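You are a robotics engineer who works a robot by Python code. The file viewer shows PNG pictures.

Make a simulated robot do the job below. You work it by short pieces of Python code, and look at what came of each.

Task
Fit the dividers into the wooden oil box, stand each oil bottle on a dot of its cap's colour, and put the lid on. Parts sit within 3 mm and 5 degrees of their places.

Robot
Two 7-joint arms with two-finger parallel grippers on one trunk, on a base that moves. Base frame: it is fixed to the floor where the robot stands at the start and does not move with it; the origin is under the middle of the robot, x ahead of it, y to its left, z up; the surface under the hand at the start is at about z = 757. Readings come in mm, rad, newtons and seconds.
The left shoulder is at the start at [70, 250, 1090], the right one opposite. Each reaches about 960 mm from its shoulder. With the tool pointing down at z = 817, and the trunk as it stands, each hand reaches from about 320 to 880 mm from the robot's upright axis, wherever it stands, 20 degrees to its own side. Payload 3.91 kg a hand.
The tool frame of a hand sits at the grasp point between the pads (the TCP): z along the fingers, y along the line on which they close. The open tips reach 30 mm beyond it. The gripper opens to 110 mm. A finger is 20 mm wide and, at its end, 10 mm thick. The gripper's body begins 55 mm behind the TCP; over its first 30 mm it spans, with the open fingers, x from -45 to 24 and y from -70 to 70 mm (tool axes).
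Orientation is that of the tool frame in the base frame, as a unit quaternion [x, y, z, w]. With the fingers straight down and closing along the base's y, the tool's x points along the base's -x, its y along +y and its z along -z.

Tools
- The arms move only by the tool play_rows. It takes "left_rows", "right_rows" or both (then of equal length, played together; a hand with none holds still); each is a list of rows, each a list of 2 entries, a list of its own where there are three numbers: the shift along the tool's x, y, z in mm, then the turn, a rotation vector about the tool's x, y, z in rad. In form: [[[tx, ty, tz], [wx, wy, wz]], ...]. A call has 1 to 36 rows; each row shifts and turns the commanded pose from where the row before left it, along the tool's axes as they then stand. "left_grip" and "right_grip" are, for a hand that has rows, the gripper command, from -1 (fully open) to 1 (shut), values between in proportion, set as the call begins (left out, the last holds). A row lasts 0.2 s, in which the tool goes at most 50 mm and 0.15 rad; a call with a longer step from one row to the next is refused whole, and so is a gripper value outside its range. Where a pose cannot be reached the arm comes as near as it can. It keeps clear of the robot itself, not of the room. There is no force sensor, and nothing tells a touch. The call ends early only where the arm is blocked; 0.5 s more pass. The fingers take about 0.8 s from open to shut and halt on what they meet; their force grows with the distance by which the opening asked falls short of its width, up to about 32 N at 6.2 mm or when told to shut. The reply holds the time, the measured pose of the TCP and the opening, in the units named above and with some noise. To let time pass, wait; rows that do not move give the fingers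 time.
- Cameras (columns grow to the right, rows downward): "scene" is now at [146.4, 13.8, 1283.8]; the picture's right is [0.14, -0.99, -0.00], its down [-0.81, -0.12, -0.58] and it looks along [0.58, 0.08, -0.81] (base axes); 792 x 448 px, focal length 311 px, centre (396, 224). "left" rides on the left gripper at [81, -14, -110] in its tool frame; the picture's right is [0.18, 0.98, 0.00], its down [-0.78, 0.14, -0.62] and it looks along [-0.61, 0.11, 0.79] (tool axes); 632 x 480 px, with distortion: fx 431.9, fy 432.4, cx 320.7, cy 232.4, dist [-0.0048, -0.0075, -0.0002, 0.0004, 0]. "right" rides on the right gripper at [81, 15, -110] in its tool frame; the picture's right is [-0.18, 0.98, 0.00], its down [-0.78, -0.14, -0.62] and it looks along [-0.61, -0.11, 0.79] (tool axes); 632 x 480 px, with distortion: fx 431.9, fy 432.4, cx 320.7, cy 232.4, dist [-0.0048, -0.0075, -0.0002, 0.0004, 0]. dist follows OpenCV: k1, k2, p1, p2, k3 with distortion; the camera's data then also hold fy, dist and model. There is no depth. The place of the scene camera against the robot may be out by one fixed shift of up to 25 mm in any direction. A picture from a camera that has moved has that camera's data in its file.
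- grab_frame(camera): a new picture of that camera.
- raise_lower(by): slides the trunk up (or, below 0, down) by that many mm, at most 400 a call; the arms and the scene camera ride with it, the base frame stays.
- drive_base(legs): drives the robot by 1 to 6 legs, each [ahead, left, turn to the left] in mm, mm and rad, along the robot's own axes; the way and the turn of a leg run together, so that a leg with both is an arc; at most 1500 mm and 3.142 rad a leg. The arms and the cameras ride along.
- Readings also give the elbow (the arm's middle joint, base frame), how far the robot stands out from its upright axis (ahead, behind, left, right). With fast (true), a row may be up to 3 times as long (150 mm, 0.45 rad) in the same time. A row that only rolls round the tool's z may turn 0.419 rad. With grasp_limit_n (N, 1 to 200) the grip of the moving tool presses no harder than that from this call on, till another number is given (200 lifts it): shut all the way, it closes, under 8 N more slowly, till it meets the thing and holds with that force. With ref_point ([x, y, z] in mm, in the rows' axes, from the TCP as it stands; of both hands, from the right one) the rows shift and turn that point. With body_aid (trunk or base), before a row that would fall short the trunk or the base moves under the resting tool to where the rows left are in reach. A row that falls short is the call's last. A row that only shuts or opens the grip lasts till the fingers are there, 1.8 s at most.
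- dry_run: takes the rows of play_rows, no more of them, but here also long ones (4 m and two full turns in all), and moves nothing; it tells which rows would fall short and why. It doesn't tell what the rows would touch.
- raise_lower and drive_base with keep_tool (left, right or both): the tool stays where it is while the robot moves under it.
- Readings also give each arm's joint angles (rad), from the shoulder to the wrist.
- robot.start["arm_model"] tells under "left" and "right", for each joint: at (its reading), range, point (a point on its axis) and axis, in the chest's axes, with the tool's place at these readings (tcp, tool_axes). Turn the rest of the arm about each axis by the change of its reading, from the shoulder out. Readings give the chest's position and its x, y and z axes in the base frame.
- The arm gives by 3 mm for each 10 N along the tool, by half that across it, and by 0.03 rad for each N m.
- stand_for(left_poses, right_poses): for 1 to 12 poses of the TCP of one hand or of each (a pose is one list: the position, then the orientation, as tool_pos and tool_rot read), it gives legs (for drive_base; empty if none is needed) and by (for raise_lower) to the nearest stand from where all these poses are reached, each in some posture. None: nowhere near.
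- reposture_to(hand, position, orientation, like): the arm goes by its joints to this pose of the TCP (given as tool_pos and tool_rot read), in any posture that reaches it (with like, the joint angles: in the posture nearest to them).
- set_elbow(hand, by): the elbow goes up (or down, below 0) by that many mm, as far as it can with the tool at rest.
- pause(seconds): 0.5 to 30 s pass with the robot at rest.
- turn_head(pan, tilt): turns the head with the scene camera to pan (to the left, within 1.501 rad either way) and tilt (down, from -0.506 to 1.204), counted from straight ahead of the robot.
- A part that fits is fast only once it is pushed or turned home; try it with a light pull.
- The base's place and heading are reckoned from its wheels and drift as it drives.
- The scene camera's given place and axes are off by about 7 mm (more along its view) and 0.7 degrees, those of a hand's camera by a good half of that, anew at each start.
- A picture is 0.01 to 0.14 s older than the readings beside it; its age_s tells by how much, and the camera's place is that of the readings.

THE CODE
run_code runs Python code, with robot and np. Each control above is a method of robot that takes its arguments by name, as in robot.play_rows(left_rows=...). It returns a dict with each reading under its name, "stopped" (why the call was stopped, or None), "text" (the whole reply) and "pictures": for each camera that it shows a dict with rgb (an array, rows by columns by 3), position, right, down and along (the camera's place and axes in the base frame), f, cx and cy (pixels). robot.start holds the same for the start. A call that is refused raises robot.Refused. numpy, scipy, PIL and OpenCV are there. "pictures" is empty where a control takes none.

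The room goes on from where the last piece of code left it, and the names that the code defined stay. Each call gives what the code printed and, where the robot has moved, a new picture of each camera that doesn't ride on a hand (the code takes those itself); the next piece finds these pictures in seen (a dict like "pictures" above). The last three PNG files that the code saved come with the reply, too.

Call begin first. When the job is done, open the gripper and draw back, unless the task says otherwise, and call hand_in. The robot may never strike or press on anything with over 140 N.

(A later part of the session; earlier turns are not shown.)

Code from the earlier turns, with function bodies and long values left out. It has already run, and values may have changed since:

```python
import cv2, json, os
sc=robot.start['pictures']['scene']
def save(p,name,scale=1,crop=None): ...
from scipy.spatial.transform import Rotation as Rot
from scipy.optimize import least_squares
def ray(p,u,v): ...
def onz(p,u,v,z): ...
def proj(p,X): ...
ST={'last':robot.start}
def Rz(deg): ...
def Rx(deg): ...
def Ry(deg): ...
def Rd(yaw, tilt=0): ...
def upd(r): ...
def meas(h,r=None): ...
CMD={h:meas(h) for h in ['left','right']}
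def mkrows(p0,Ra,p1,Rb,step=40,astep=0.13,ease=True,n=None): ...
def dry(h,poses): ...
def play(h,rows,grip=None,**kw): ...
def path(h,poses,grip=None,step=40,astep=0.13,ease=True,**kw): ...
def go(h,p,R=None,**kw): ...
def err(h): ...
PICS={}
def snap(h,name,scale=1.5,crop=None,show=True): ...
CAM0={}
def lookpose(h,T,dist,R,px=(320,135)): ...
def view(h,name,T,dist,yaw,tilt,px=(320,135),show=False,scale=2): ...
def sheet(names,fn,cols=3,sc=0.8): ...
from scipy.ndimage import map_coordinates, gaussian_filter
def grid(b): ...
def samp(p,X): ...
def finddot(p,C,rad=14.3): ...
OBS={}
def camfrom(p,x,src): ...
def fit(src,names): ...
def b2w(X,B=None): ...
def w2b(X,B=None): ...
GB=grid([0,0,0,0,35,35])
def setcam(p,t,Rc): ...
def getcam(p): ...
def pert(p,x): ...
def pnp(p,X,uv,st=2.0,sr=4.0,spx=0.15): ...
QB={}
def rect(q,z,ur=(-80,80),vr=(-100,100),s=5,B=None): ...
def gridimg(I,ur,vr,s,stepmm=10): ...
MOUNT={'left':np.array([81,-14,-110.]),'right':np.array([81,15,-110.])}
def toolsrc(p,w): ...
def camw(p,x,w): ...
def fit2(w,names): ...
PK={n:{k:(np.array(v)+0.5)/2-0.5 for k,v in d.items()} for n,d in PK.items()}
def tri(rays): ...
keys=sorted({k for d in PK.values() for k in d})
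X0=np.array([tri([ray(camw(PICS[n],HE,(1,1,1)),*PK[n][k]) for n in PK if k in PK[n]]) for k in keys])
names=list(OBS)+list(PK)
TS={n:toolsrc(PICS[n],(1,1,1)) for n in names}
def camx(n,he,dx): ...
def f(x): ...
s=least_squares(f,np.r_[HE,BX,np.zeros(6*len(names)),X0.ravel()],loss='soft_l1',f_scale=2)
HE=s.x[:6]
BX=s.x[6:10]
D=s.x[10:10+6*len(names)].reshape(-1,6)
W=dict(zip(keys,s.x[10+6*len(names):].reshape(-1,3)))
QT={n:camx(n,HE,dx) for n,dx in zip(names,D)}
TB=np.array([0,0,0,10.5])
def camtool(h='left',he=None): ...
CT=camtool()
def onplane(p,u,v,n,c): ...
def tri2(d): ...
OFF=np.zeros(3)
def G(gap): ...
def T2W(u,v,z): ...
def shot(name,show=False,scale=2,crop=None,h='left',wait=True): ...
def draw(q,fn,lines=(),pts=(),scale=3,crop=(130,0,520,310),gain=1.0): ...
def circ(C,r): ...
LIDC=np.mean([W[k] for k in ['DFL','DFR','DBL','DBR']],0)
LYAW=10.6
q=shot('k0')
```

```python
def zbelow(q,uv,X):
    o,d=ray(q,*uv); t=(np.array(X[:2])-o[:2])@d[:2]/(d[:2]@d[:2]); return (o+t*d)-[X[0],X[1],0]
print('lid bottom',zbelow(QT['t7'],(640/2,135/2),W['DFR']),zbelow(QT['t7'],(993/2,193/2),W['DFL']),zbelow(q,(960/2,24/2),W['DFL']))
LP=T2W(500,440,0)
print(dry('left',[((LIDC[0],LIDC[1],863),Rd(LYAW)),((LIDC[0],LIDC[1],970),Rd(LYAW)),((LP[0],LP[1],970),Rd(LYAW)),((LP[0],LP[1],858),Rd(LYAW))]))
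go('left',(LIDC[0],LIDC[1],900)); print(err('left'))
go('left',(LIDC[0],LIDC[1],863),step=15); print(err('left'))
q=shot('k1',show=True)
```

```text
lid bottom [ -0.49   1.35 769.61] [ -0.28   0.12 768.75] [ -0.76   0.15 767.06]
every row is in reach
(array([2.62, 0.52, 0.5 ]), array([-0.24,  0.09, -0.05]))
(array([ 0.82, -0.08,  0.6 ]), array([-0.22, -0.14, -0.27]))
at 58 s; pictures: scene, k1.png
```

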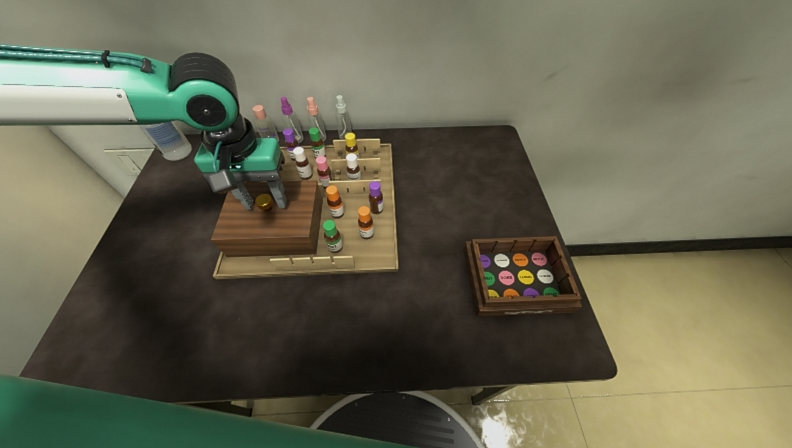

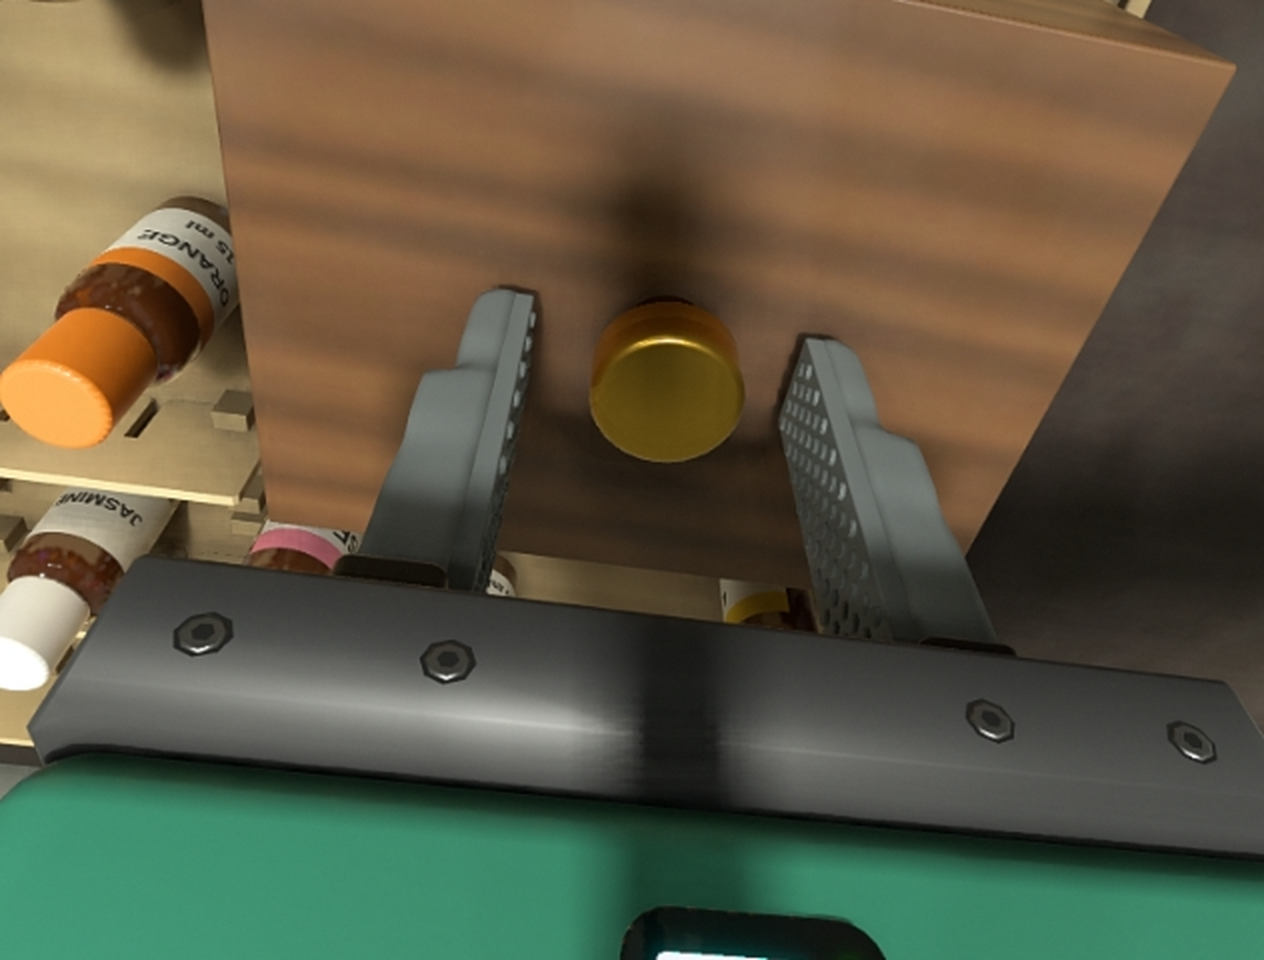

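```python
ZERO=[[[0,0,0],[0,0,0]]]
def grip(h,g,limit=None,n=1):
    kw={} if limit is None else dict(grasp_limit_n=limit)
    r=play(h,ZERO*n,g,**kw); return r[h+'_finger_gap']
def up(dz,h='left',**kw): return go(h,CMD[h][0]+[0,0,dz],**kw)
print(grip('left',1,limit=30))
up(12,step=4); q=shot('k2',show=True,scale=1.5); print(err('left'),ST['last']['left_finger_gap'])
up(105,step=15); q=shot('k3',show=False); print(err('left'),ST['last']['left_finger_gap'])
p=snap('scene','s',4,(190,70,430,290))
```

```text
27.2
(array([ 0.02, -1.18,  0.7 ]), array([-0.23, -0.02, -0.27])) 27.1
(array([-1.18,  0.12,  1.  ]), array([-0.23, -0.02, -0.27])) 27.1
at 63 s; pictures: scene, k2.png, s.png
```

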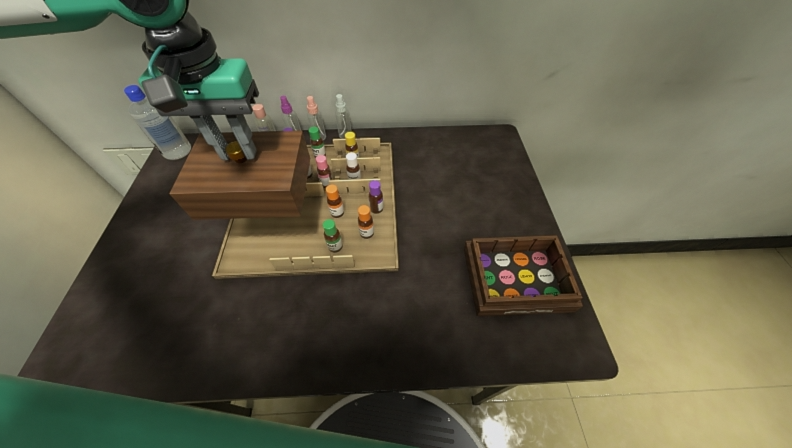

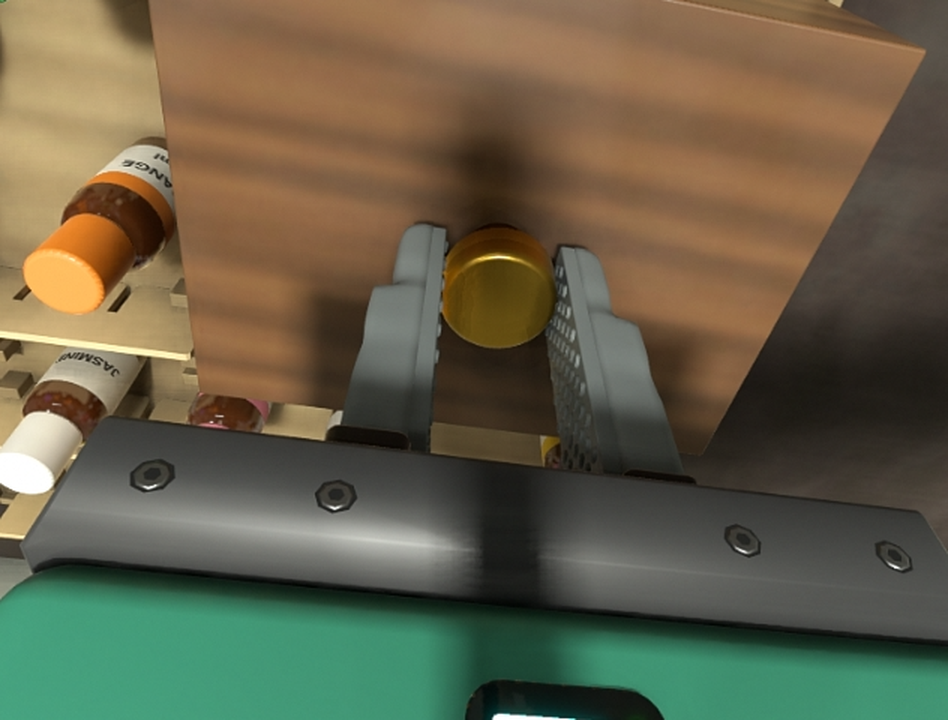

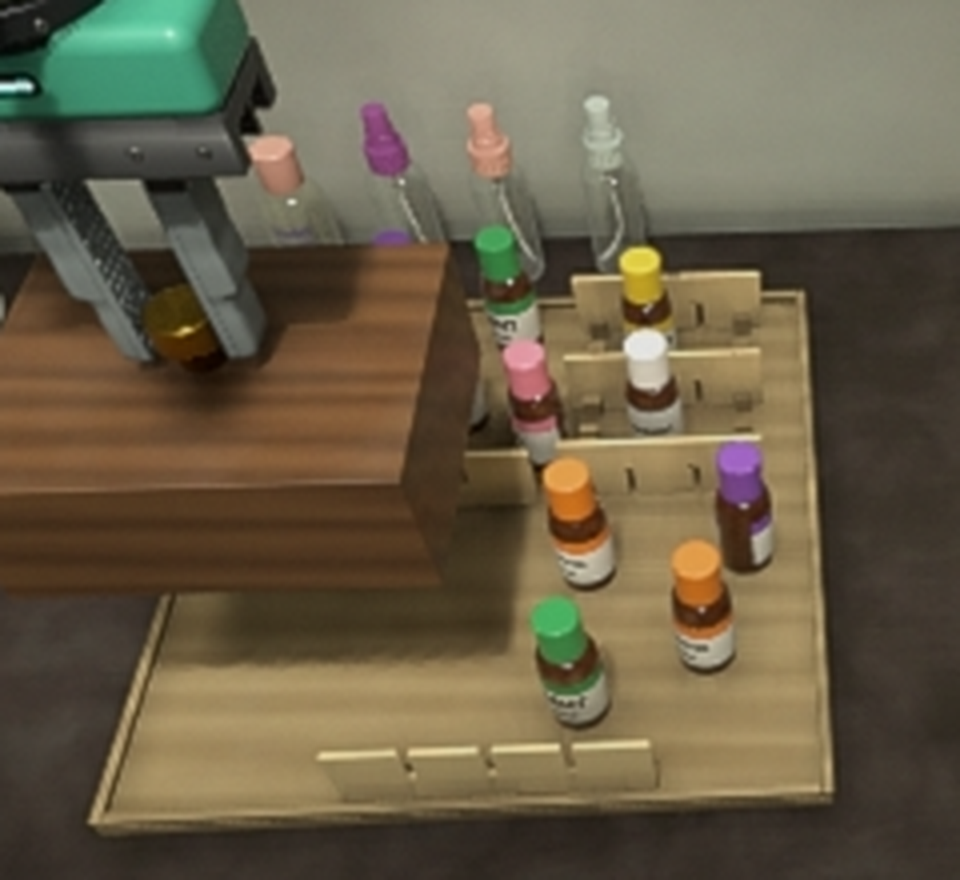

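```python
def sweep(names,ur,vr,zs,B=TB):
    out=[]
    for z in zs:
        I=[rect(QT[n],z,ur,vr,2,B).mean(-1) for n in names]
        I=[(gaussian_filter(a,1.5)-gaussian_filter(a,8)).ravel() for a in I]
        out.append(np.corrcoef(I)[np.triu_indices(len(I),1)].mean())
    out=np.array(out); return zs[out.argmax()],out.max().round(2)
for n in QB: QT.setdefault(n,QB[n])
zs=np.arange(750,775,0.5)
print('tray',sweep(['t1','t4'],(670,725),(215,240),zs),sweep(['t1','t4','t2'],(640,690),(190,230),zs),sweep(['t0','t7','t5'],(425,460),(-20,30),zs))
print('table',sweep(['t0','t7','t5'],(400,470),(-90,-50),zs),sweep(['t1','t3'],(620,720),(-100,-50),zs),sweep(['b1','b0','b2','b5'],(470,500),(-280,-200),zs))
go('left',(LP[0],LP[1],980),step=25)
go('left',(LP[0],LP[1],875),step=20)
q=shot('k4',show=True,scale=1.5)
```

```text
Traceback (most recent call last):
  File "code19", line 11, in <module>
    print('tray',sweep(['t1','t4'],(670,725),(215,240),zs),sweep(['t1','t4','t2'],(640,690),(190,230),zs),sweep(['t0','t7','t5'],(425,460),(-20,30),zs))
                                                           ~~~~~^^^^^^^^^^^^^^^^^^^^^^^^^^^^^^^^^^^^^^^^^
  File "code19", line 5, in sweep
    I=[rect(QT[n],z,ur,vr,2,B).mean(-1) for n in names]
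            ~~^^^
KeyError: 't2'
at 63 s; pictures: none, as the robot has not moved
```

```python
for n in ['t2','t5','t6']: QT[n]=camw(PICS[n],HE,(1,1,1))
print('tray',sweep(['t1','t4'],(670,725),(215,240),zs),sweep(['t1','t4','t2'],(640,690),(190,230),zs),sweep(['t0','t7','t5'],(425,460),(-20,30),zs))
print('table',sweep(['t0','t7','t5'],(400,470),(-90,-50),zs),sweep(['t1','t3'],(620,720),(-100,-50),zs),sweep(['b1','b0','b2','b5'],(470,500),(-280,-200),zs))
go('left',(LP[0],LP[1],980),step=25)
go('left',(LP[0],LP[1],875),step=20)
q=shot('k4',show=True,scale=1.5)
```

```text
tray (np.float64(774.5), np.float64(0.52)) (np.float64(769.0), np.float64(0.88)) (np.float64(765.5), np.float64(0.95))
table (np.float64(752.5), np.float64(0.31)) (np.float64(773.5), np.float64(0.13)) (np.float64(762.5), np.float64(0.37))
at 68 s; pictures: scene, k4.png
```

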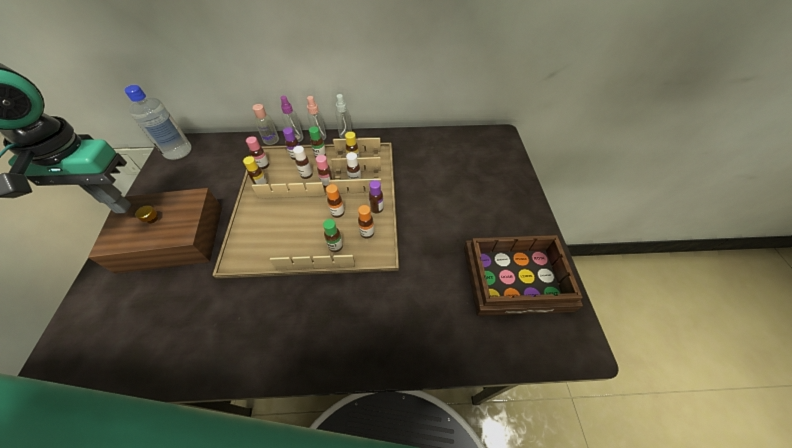

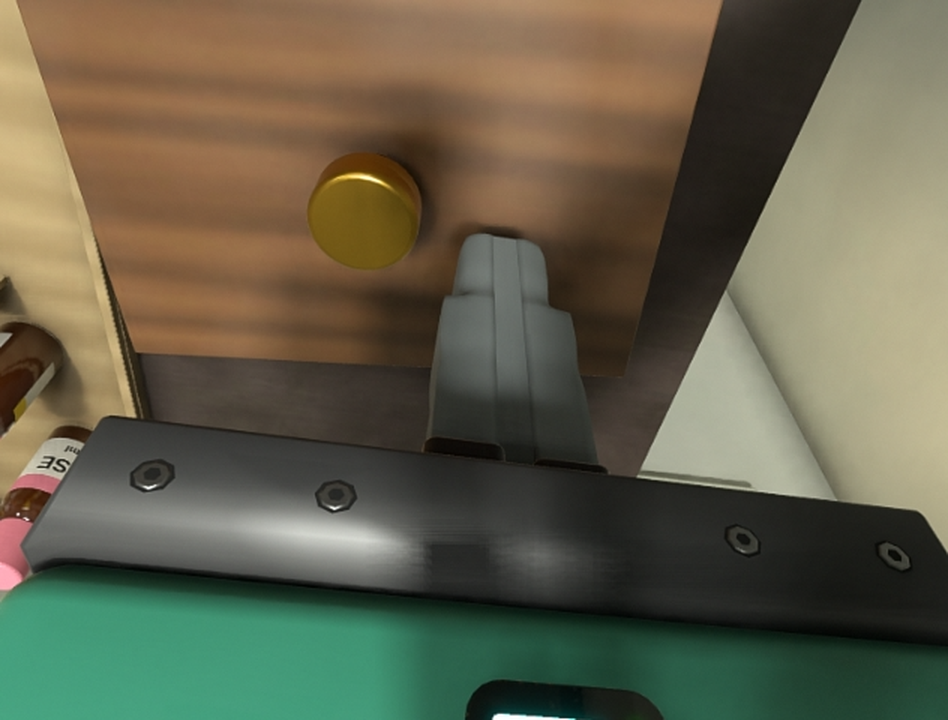

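```python
print(ST['last']['text']); print(err('left'))
ims=[cv2.resize(PICS[n]['rgb'][120:290,250:420],None,fx=2.6,fy=2.6,interpolation=cv2.INTER_CUBIC) for n in ['k1','k2','k3']]
save(np.hstack(ims),'a.png')
save(PICS['k3'],'b.png',1.5)
snap('scene','s',4,(60,120,320,300))
```

```text
time_s: 68.4
left_tool_pos: [411.0, 523.4, 873.0]
left_tool_rot: [-0.092, 0.996, -0.002, 0.0]
left_finger_gap: 0.0
left_joint angles: [1.967, 1.651, -2.011, 2.044, 1.525, -1.541, 0.583]
left_elbow: [60.3, 652.5, 1074.1]
right_tool_pos: [381.3, -543.1, 1047.5]
right_tool_rot: [0.0, 1.0, 0.002, 0.002]
right_finger_gap: 109.8
right_joint angles: [1.649, 1.653, -1.22, 1.997, -1.391, 1.953, -2.763]
right_elbow: [50.2, -650.7, 1095.4]
trunk travel left (down, up): [-525.0, 415.0]
robot x, y, heading: [3.4, -2.1, -0.002]
stands out: [462.0, 290.0, 720.0, 718.0]
chest position: [3.1, -0.5, 1089.5]
chest axes: [[1.0, 0.0, -0.0019], [0.0, 1.0, 0.0], [0.0019, 0.0, 1.0]]
head pan, tilt: [0.143, 0.946]
(array([-0.44, -0.35, -2.  ]), array([-0.23, -0.02, -0.05]))
at 68 s; pictures: a.png, b.png, s.png
```

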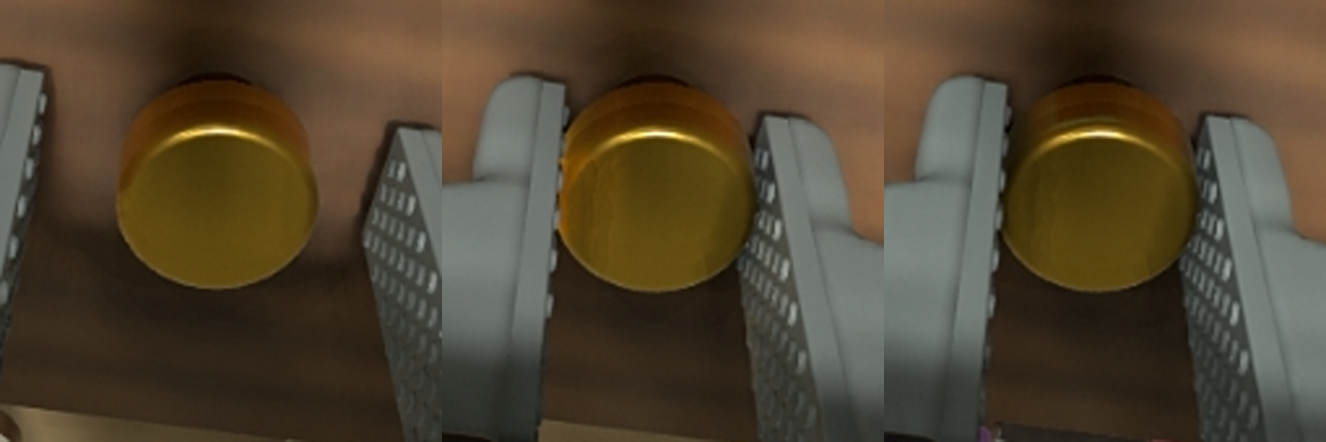

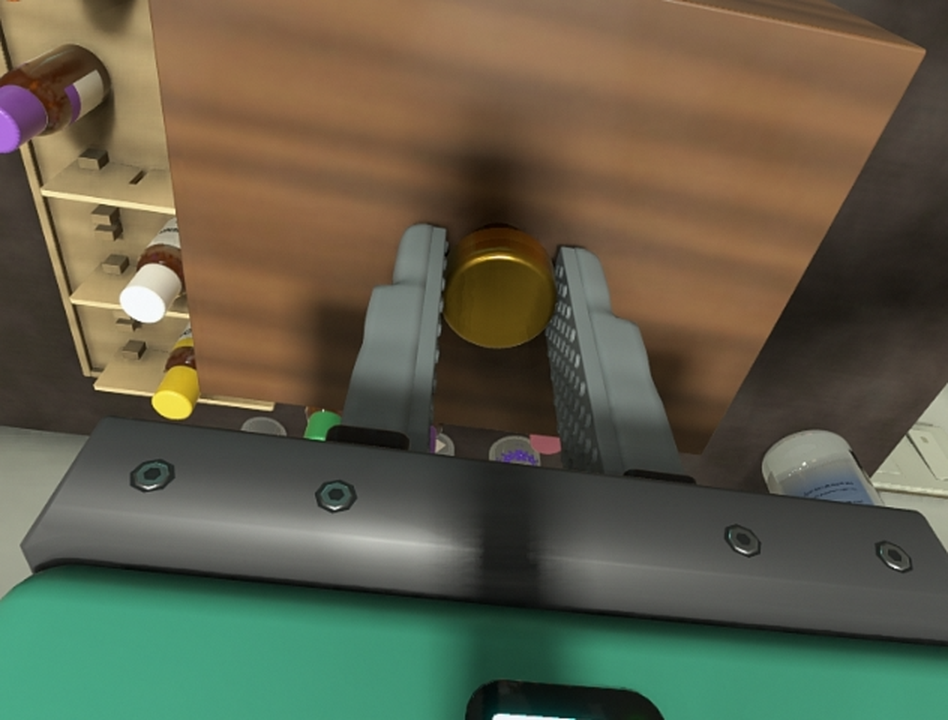

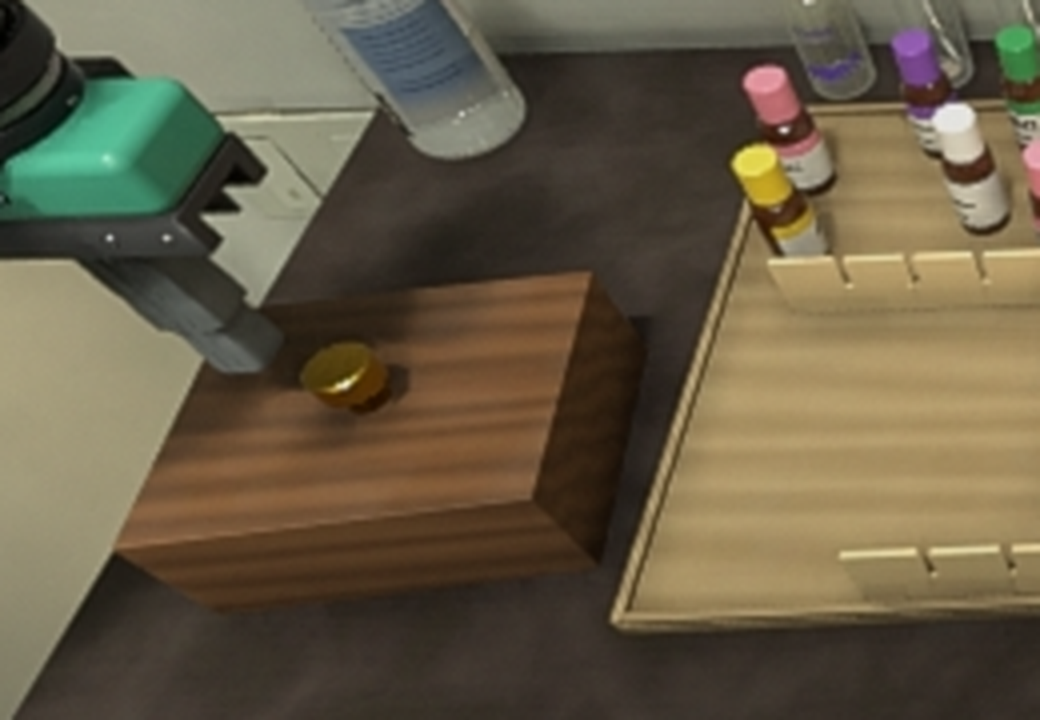

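```python
ut=Rz(10.5)[:,0]
print('corner',w2b(onplane(sc,0,85,ut,821),TB),w2b(onplane(sc,120,197,ut,821),TB))
up(110,grip=G(14))
def look(name,T,dist,yaw,tilt,px=(320,135),**kw):
    R=Rd(yaw,tilt); p=lookpose('left',T,dist,R,px)
    t=dry('left',[(p,R)])
    if 'every row' not in t: print(name,'skip',t); return None
    go('left',p,R); return shot(name,**kw)
grip('left',G(110),limit=200)
q=look('k5',T2W(500,350,800),380,10,15)
draw(q,'a.png',[[W['TFR'],W['TFL']],[W['L1r'],W['L1l']],[W['L2r'],W['L2l']],circ(W['y2'],10.5),circ(W['k2'],10.5)],scale=2,crop=(0,0,632,340))
L1C=(W['L1l']+W['L1r'])/2
q=look('d0',L1C-[0,0,15],230,10,-10,px=(320,130))
draw(q,'b.png',[[W['L1r'],W['L1l']]],scale=3,crop=(110,20,540,260))
```

```text
corner [821.   823.69 907.88] [821.   831.96 533.8 ]
d0 skip left hand would fall short: row 1 (row 1: joint 4 at its end (1 is at the shoulder); short by 46.0 mm and 0.07 rad; the last pose is in reach with the trunk moved by -100.0 mm; with body_aid the robot looks for a place from which the rows are in reach)
Traceback (most recent call last):
  File "code22", line 15, in <module>
    draw(q,'b.png',[[W['L1r'],W['L1l']]],scale=3,crop=(110,20,540,260))
    ~~~~^^^^^^^^^^^^^^^^^^^^^^^^^^^^^^^^^^^^^^^^^^^^^^^^^^^^^^^^^^^^^^^
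  File "code16", line 15, in draw
    I=cv2.resize(np.clip(q['rgb'][y0:y1,x0:x1]*gain,0,255).astype(np.uint8),None,fx=scale,fy=scale,interpolation=cv2.INTER_CUBIC)
                         ~^^^^^^^
TypeError: 'NoneType' object is not subscriptable
at 73 s; pictures: scene, a.png
```

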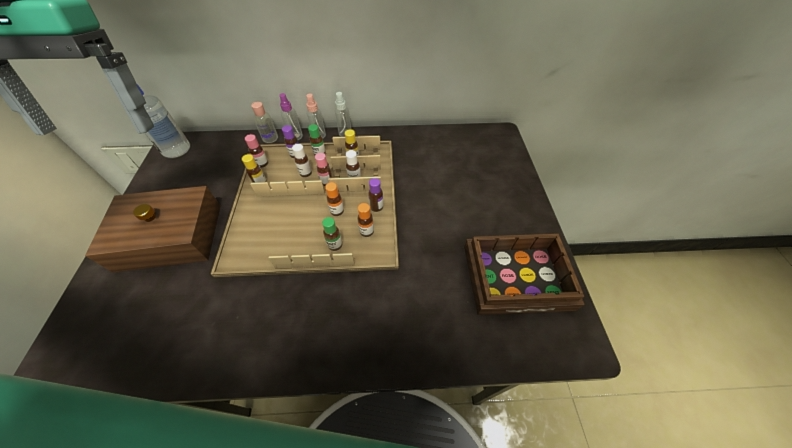

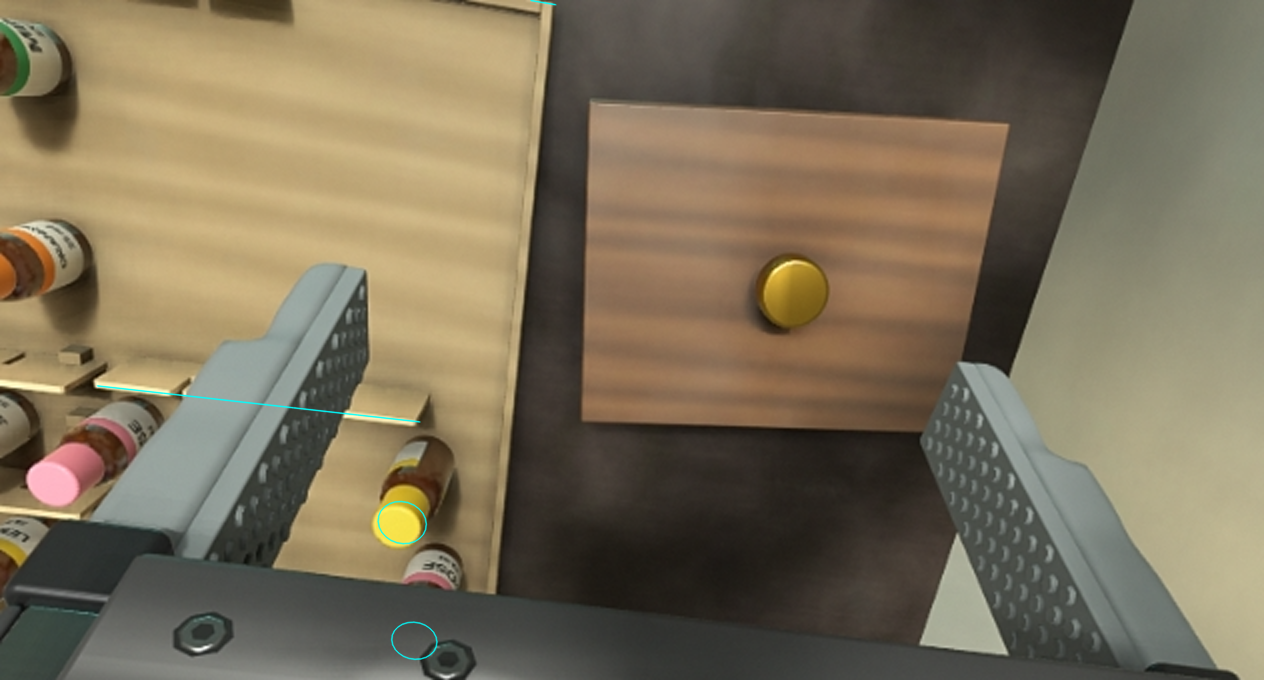

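```python
go('left',(430,250,1020),Rd(10,10))
q=look('d0',L1C-[0,0,15],240,10,5,px=(320,170))
if q: draw(q,'a.png',[[W['L1r'],W['L1l']]],scale=3.5,crop=(130,90,510,260))
q=look('d1',L1C-[0,0,15],240,10,30,px=(320,50))
if q: draw(q,'b.png',[[W['L1r'],W['L1l']]],scale=3.5,crop=(130,0,510,150))
q=look('d2',L1C-[0,0,15],260,-79,20,px=(320,140))
if q: draw(q,'c.png',[[W['L1r'],W['L1l']]],scale=3.5,crop=(200,0,450,290))
```

```text
at 84 s; pictures: scene, a.png, b.png, c.png
```

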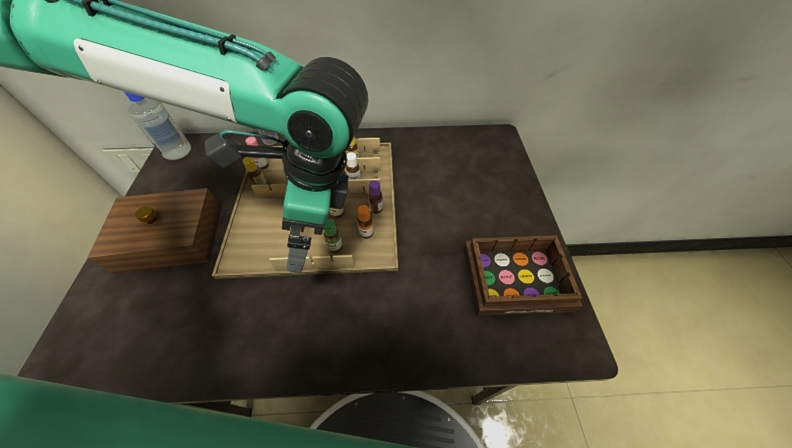

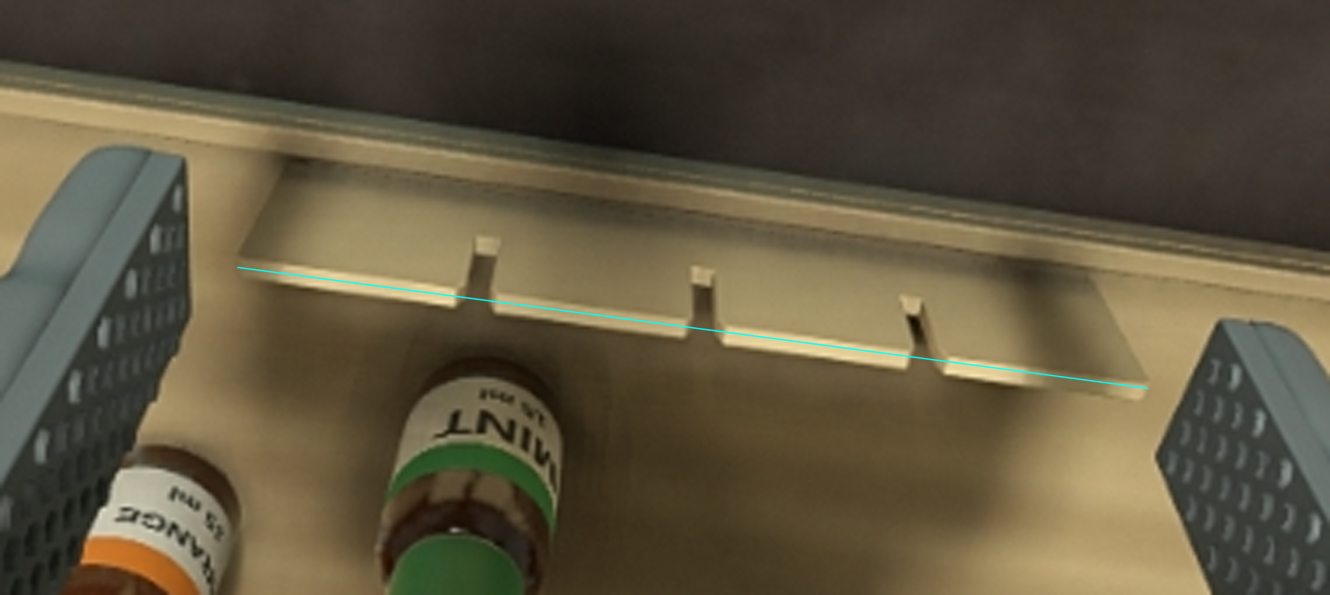

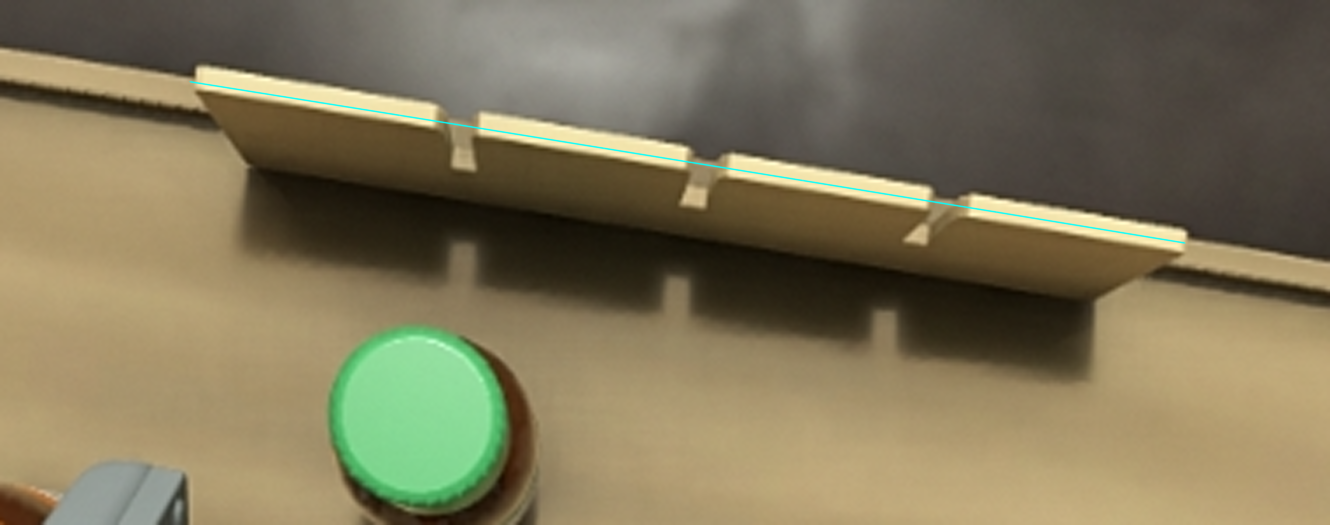

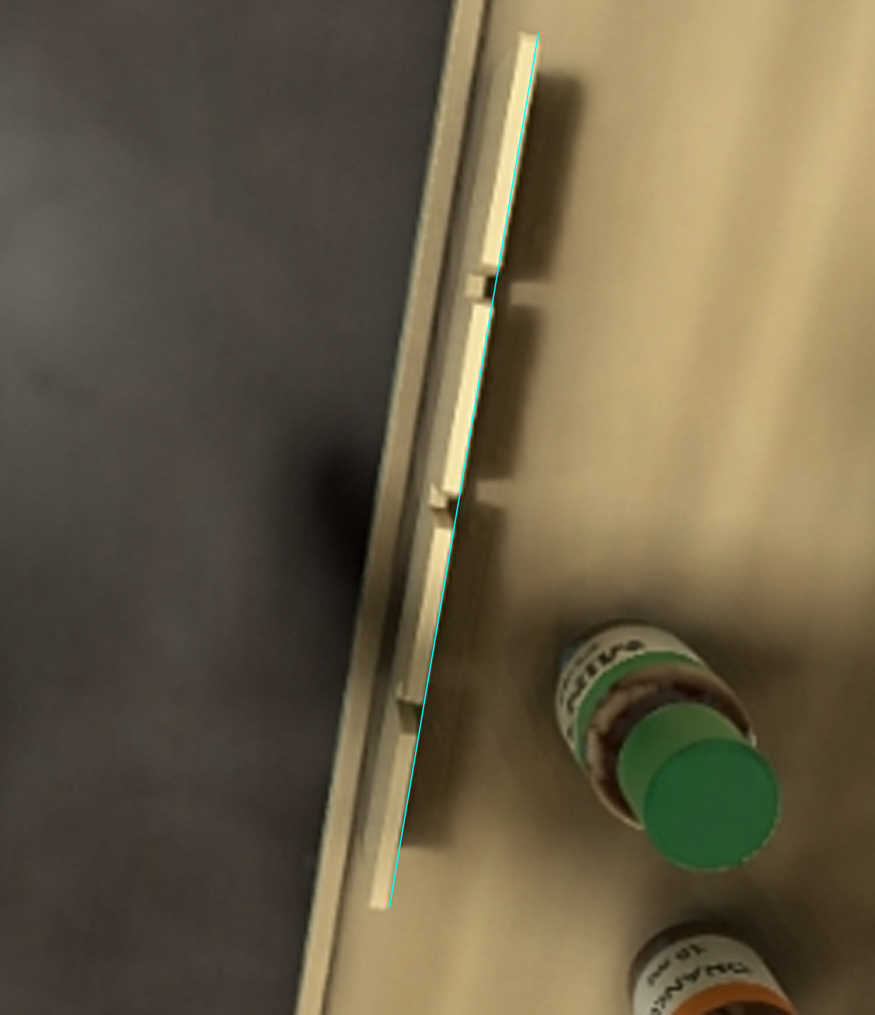

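```python
def disp(u,v,scale,crop): return ((u+.5)/scale-.5+crop[0],(v+.5)/scale-.5+crop[1])
a=tri([ray(QT['d0'],*disp(239,269,3.5,(130,90))),ray(QT['d1'],*disp(197,77,3.5,(130,0))),ray(QT['d2'],*disp(380,908,3.5,(200,0)))])
c=tri([ray(QT['d0'],*disp(1145,391,3.5,(130,90))),ray(QT['d1'],*disp(1185,241,3.5,(130,0))),ray(QT['d2'],*disp(530,34,3.5,(200,0)))])
print(w2b(a,TB),w2b(c,TB),np.linalg.norm(a-c),np.degrees(np.arctan2(-(c-a)[0],(c-a)[1])))
print(zbelow(QT['d1'],disp(249,167,3.5,(130,0)),a+1.5*ut),zbelow(QT['d1'],disp(1093,300,3.5,(130,0)),c+1.5*ut))
L1C=(a+c)/2; L1Y=np.degrees(np.arctan2(-(c-a)[0],(c-a)[1]))
def tl(q,X): # tool coords -> world
    t,R=q['T']; return np.asarray(X,float)@R.T+t
path('left',[(L1C+[0,0,90],Rd(L1Y-90))],grip=G(16))
go('left',L1C+[0,0,42],step=20)
q=shot('d3'); print(err('left'),ST['last']['left_finger_gap'])
draw(q,'a.png',[[a,c],tl(q,[[-70,0,42],[70,0,42]])],scale=3.3,crop=(200,0,450,300))
```

```text
[414.59  45.01 805.16] [413.8  184.6  804.31] 139.59397218578223 10.82198534903378
[  0.15  -0.11 763.97] [  0.53   0.53 767.68]
(array([-1.04,  0.44,  0.96]), array([ 0.12, -0.4 ,  0.21])) 15.6
at 87 s; pictures: scene, a.png
```

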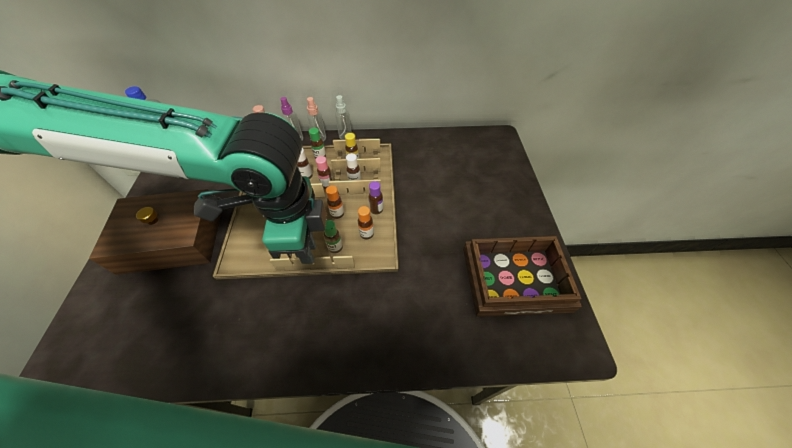

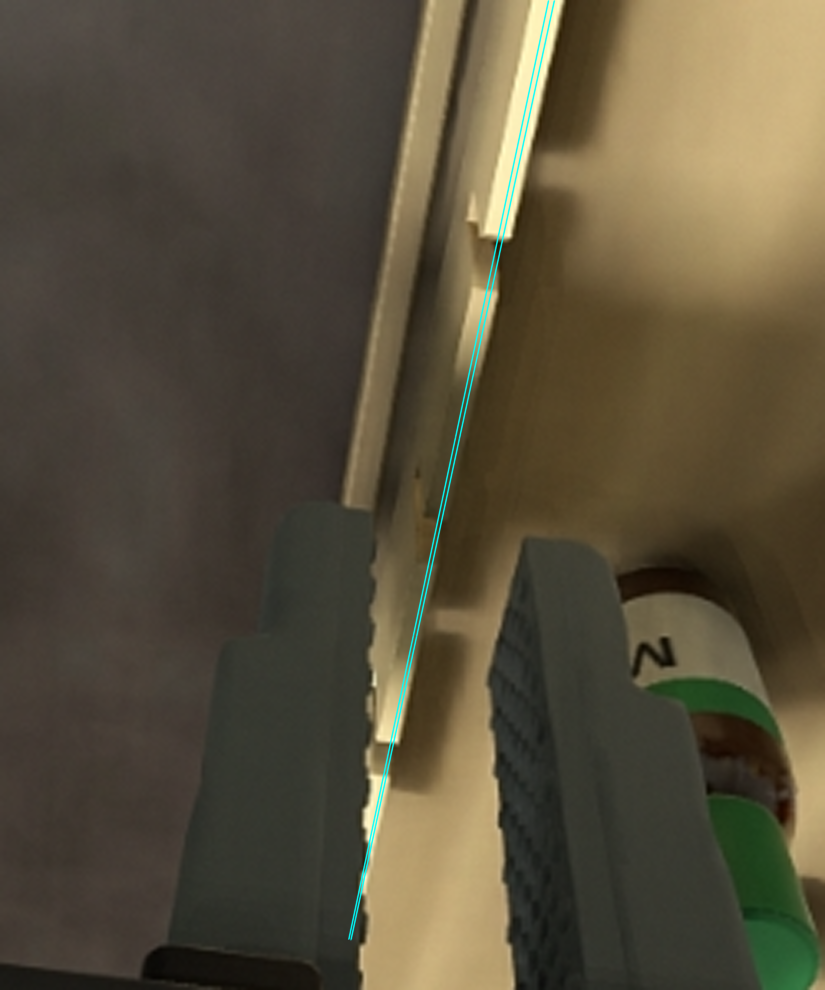

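```python
def lt(q,X):
    t,R=q['T']; return (np.asarray(X,float)-t)@R
for z in [803.3,804.7]:
    P_=[lt(q,onz(q,*disp(u,v,3.3,(200,0)),z)) for u,v in [(497,237),(486,290),(388,742),(380,774)]]
    print(z,np.array(P_), (P_[0]+P_[1])/2,(P_[2]+P_[3])/2)
go('left',L1C+[0,0,8],step=8)
q=shot('d4'); print(err('left'))
print(grip('left',1,limit=7))
print(grip('left',1,limit=200))
q2=shot('d5')
save(np.hstack([draw(x,None,[tl(x,[[-70,0,8],[70,0,8]])],scale=3.3,crop=(260,0,420,300)) for x in (q,q2)]),'a.png')
```

```text
803.3 [[ 36.73   0.18  43.98]
 [ 30.86   0.21  43.98]
 [-33.13  -0.05  44.01]
 [-38.9   -0.22  44.01]] [33.79  0.19 43.98] [-36.01  -0.13  44.01]
804.7 [[ 37.16   0.01  42.58]
 [ 31.34   0.04  42.58]
 [-32.07  -0.22  42.61]
 [-37.8   -0.39  42.61]] [34.25  0.02 42.58] [-34.93  -0.3   42.61]
(array([ 0.46,  0.04, -0.14]), array([ 0.12, -0.4 ,  0.21]))
2.4
2.4
at 91 s; pictures: scene, a.png
```

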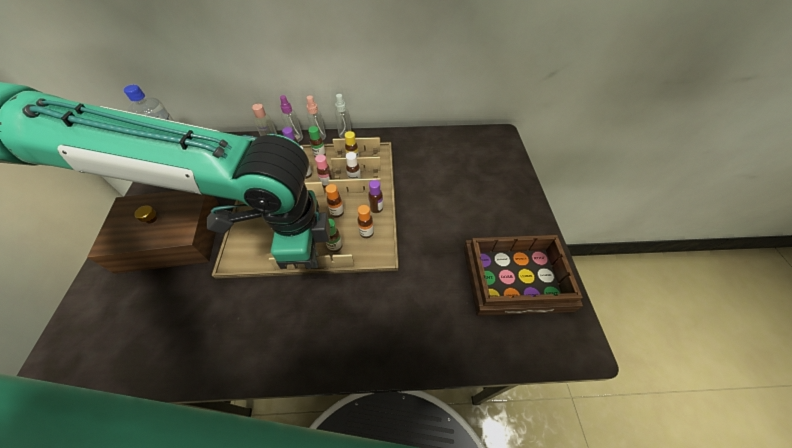

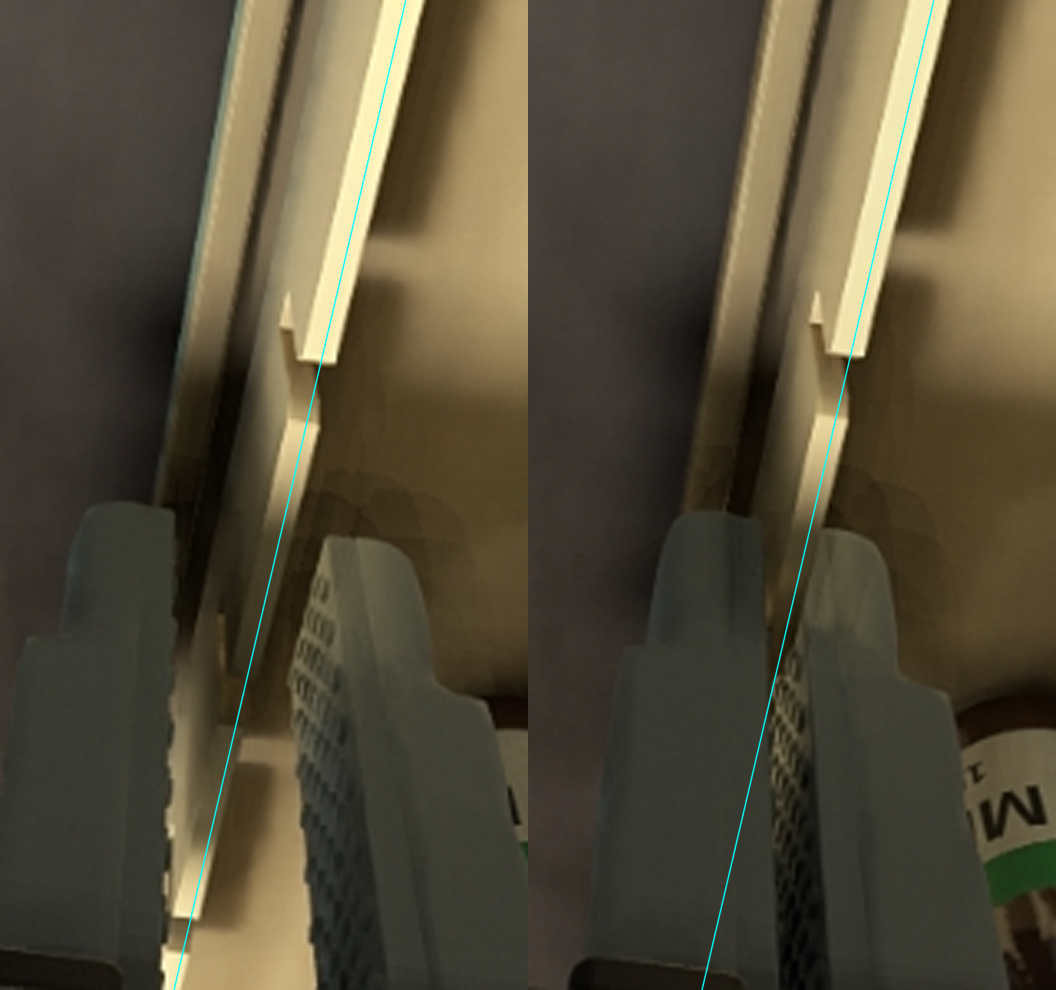

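```python
def ontool(q,uv,z): return onplane(CT,*uv,(0,0,1),z)
for z in [7,8,9,10]:
    P_=[onplane(CT,*disp(u,v,3.3,(260,0)),(0,0,1),z) for u,v in [(317,361),(303,423),(188,917),(180,951),(845-528,355),(833-528,417)]]
    print(z,(P_[0]+P_[1])/2,(P_[2]+P_[3])/2,'after',(P_[4]+P_[5])/2)
up(15,step=5); up(85,step=20)
BY=BX[3]
go('left',b2w([17.5,0,135]),Rd(BY-90),step=25)
go('left',b2w([17.5,0,110]),step=15)
q=shot('d6',show=True); print(ST['last']['left_finger_gap'])
R=Rd(70,-12); pR=lookpose('right',b2w([0,0,40]),360,R,(320,150)); print(pR,w2b(pR))
print(dry('right',[(pR,R)]))
```

```text
7 [34.98 -0.45  7.  ] [-33.5   -0.45   7.  ] after [35.54 -0.49  7.  ]
8 [34.56 -0.3   8.  ] [-34.49  -0.29   8.  ] after [35.13 -0.33  8.  ]
9 [34.15 -0.15  9.  ] [-35.48  -0.14   9.  ] after [34.72 -0.18  9.  ]
10 [33.73  0.01 10.  ] [-36.47   0.01  10.  ] after [34.31 -0.03 10.  ]
2.4
[ 363.89 -281.49  990.42] [-76.3  -97.17 226.09]
right hand would fall short: row 1 (row 1: joint 7 at its end (1 is at the shoulder); short by 127.0 mm and 0.611 rad; another posture of the arm reaches the last pose; with body_aid the robot looks for a place from which the rows are in reach)
at 99 s; pictures: scene, d6.png
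```

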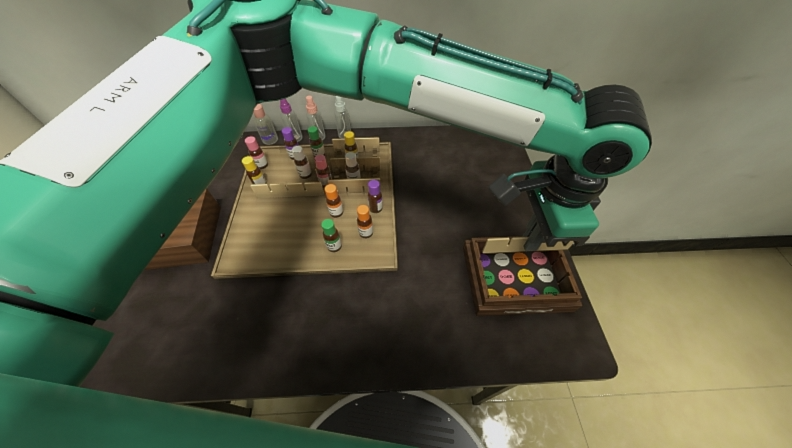

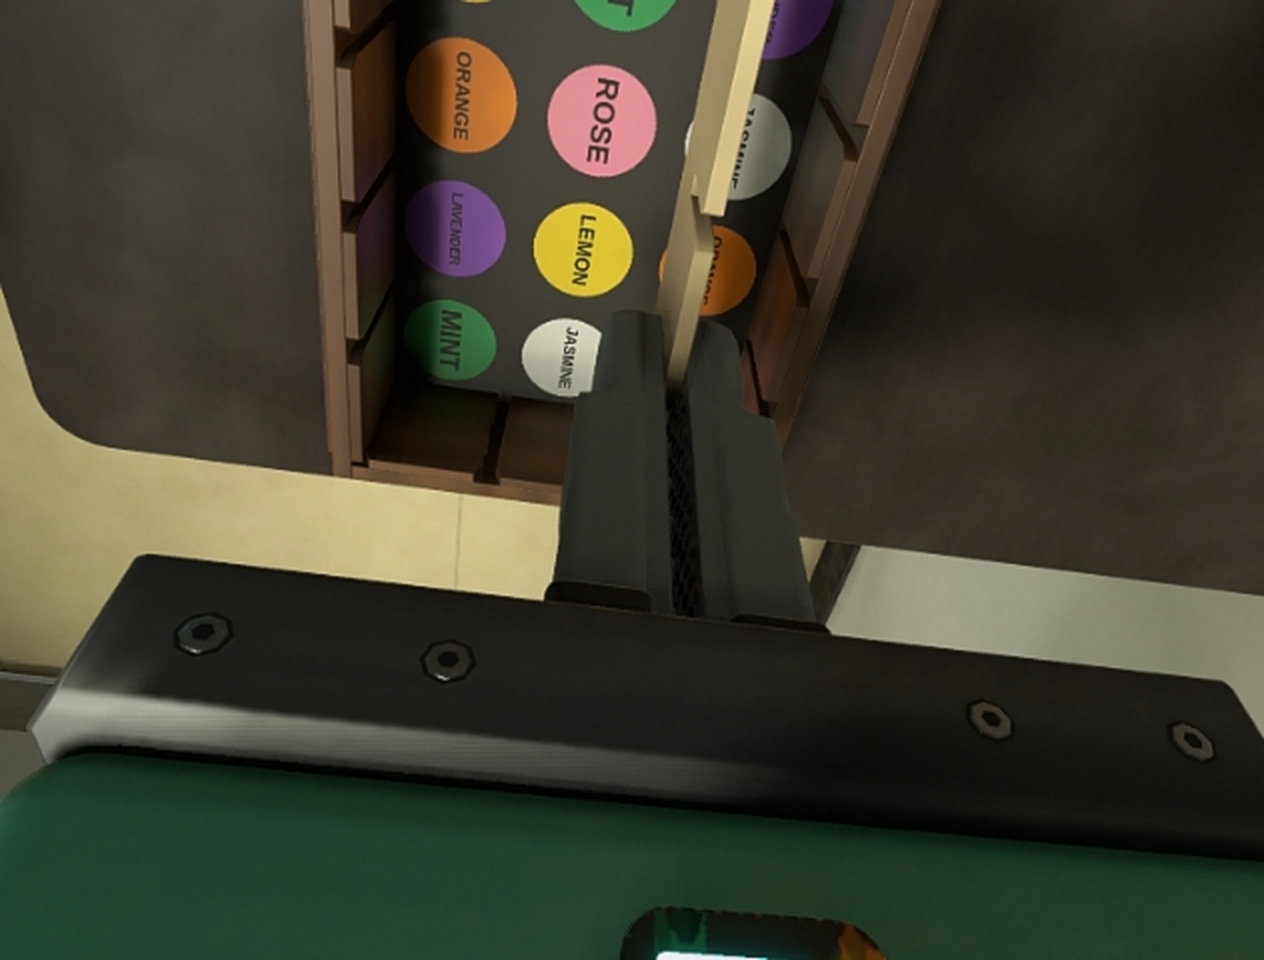

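```python
for phi in [40,55,70,85,100,130,150]:
  for tilt in [75,85]:
    R=Rd(phi-180,tilt); pR=lookpose('right',b2w([0,0,45]),370,R,(320,150))
    t=dry('right',[((380,-540,1050),Rd(phi-180,20)),(pR,R)])
    print(phi,tilt,pR,w2b(pR),t[:150])
```

```text
40 75 [ 288.57 -304.88  948.06] [-154.65 -106.18  183.73] right hand would fall short: row 2 (row 2: joint 4 at its end (1 is at the shoulder); short by 102.0 mm and 0.367 rad; the last pose is in reach with 
40 85 [ 272.29 -318.54  913.51] [-173.18 -116.59  149.18] right hand would fall short: row 2 (row 2: joint 4 at its end (1 is at the shoulder); short by 90.0 mm and 0.349 rad; the last pose is in reach with t
55 75 [ 327.51 -334.58  948.06] [-121.9  -142.59  183.73] every row is in reach
55 85 [ 315.32 -351.99  913.51] [-137.11 -157.44  149.18] every row is in reach
70 75 [ 372.8  -353.2   948.06] [ -80.84 -169.28  183.73] every row is in reach
70 85 [ 365.53 -373.17  913.51] [ -91.69 -187.56  149.18] every row is in reach
85 75 [ 421.37 -359.46  948.06] [ -34.28 -184.44  183.73] every row is in reach
85 85 [ 419.52 -380.63  913.51] [ -40.02 -204.9   149.18] every row is in reach
100 75 [ 469.91 -352.93  948.06] [  14.63 -187.03  183.73] every row is in reach
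100 85 [ 473.6  -373.86  913.51] [  14.37 -208.28  149.18] every row is in reach
130 75 [ 553.87 -304.14  948.06] [ 106.18 -154.65  183.73] every row is in reach
130 85 [ 567.53 -320.42  913.51] [ 116.59 -173.18  149.18] right hand would fall short: row 2 (row 2: joint 1, 2 at its end (1 is at the shoulder); short by 31.0 mm and 0.105 rad; another posture of the arm re
150 75 [ 591.09 -250.67  948.06] [ 152.67 -109.01  183.73] right hand would fall short: row 2 (row 2: joint 1, 2 at its end (1 is at the shoulder); short by 57.0 mm and 0.157 rad; the last pose is in reach wit
150 85 [ 609.5  -261.3   913.51] [ 168.79 -122.87  149.18] right hand would fall short: row 2 (row 2: joint 1, 2, 6 at its end (1 is at the shoulder); short by 97.0 mm and 0.279 rad; no clear posture reaches t
at 99 s; pictures: scene
```

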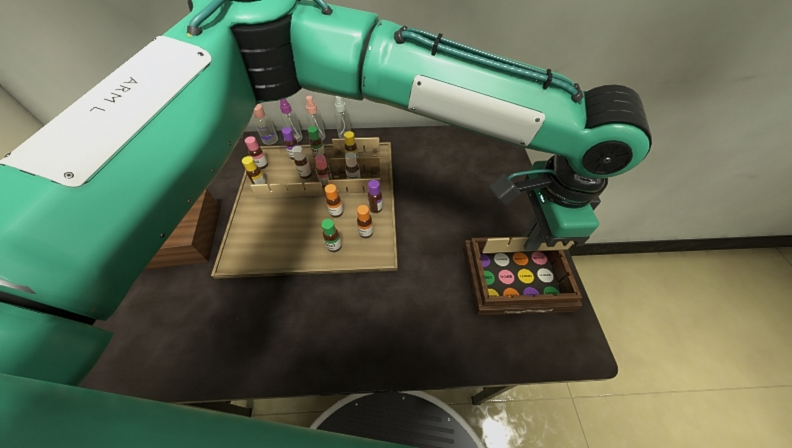

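```python
R=Rd(55-180,80); pR=lookpose('right',b2w([0,0,45]),360,R,(320,150))
path('right',[((380,-540,1050),Rd(55-180,20)),(pR+[0,-60,40],R),(pR,R)])
print(err('right'),err('left'))
r0=shot('r0',h='right',show=True)
```

```text
(array([ 0.13, -0.9 , -2.27]), array([ 0.18,  0.15, -0.07])) (array([-0.45,  0.71,  1.06]), array([-0.23, -0.1 ,  0.28]))
at 107 s; pictures: scene, r0.png
```

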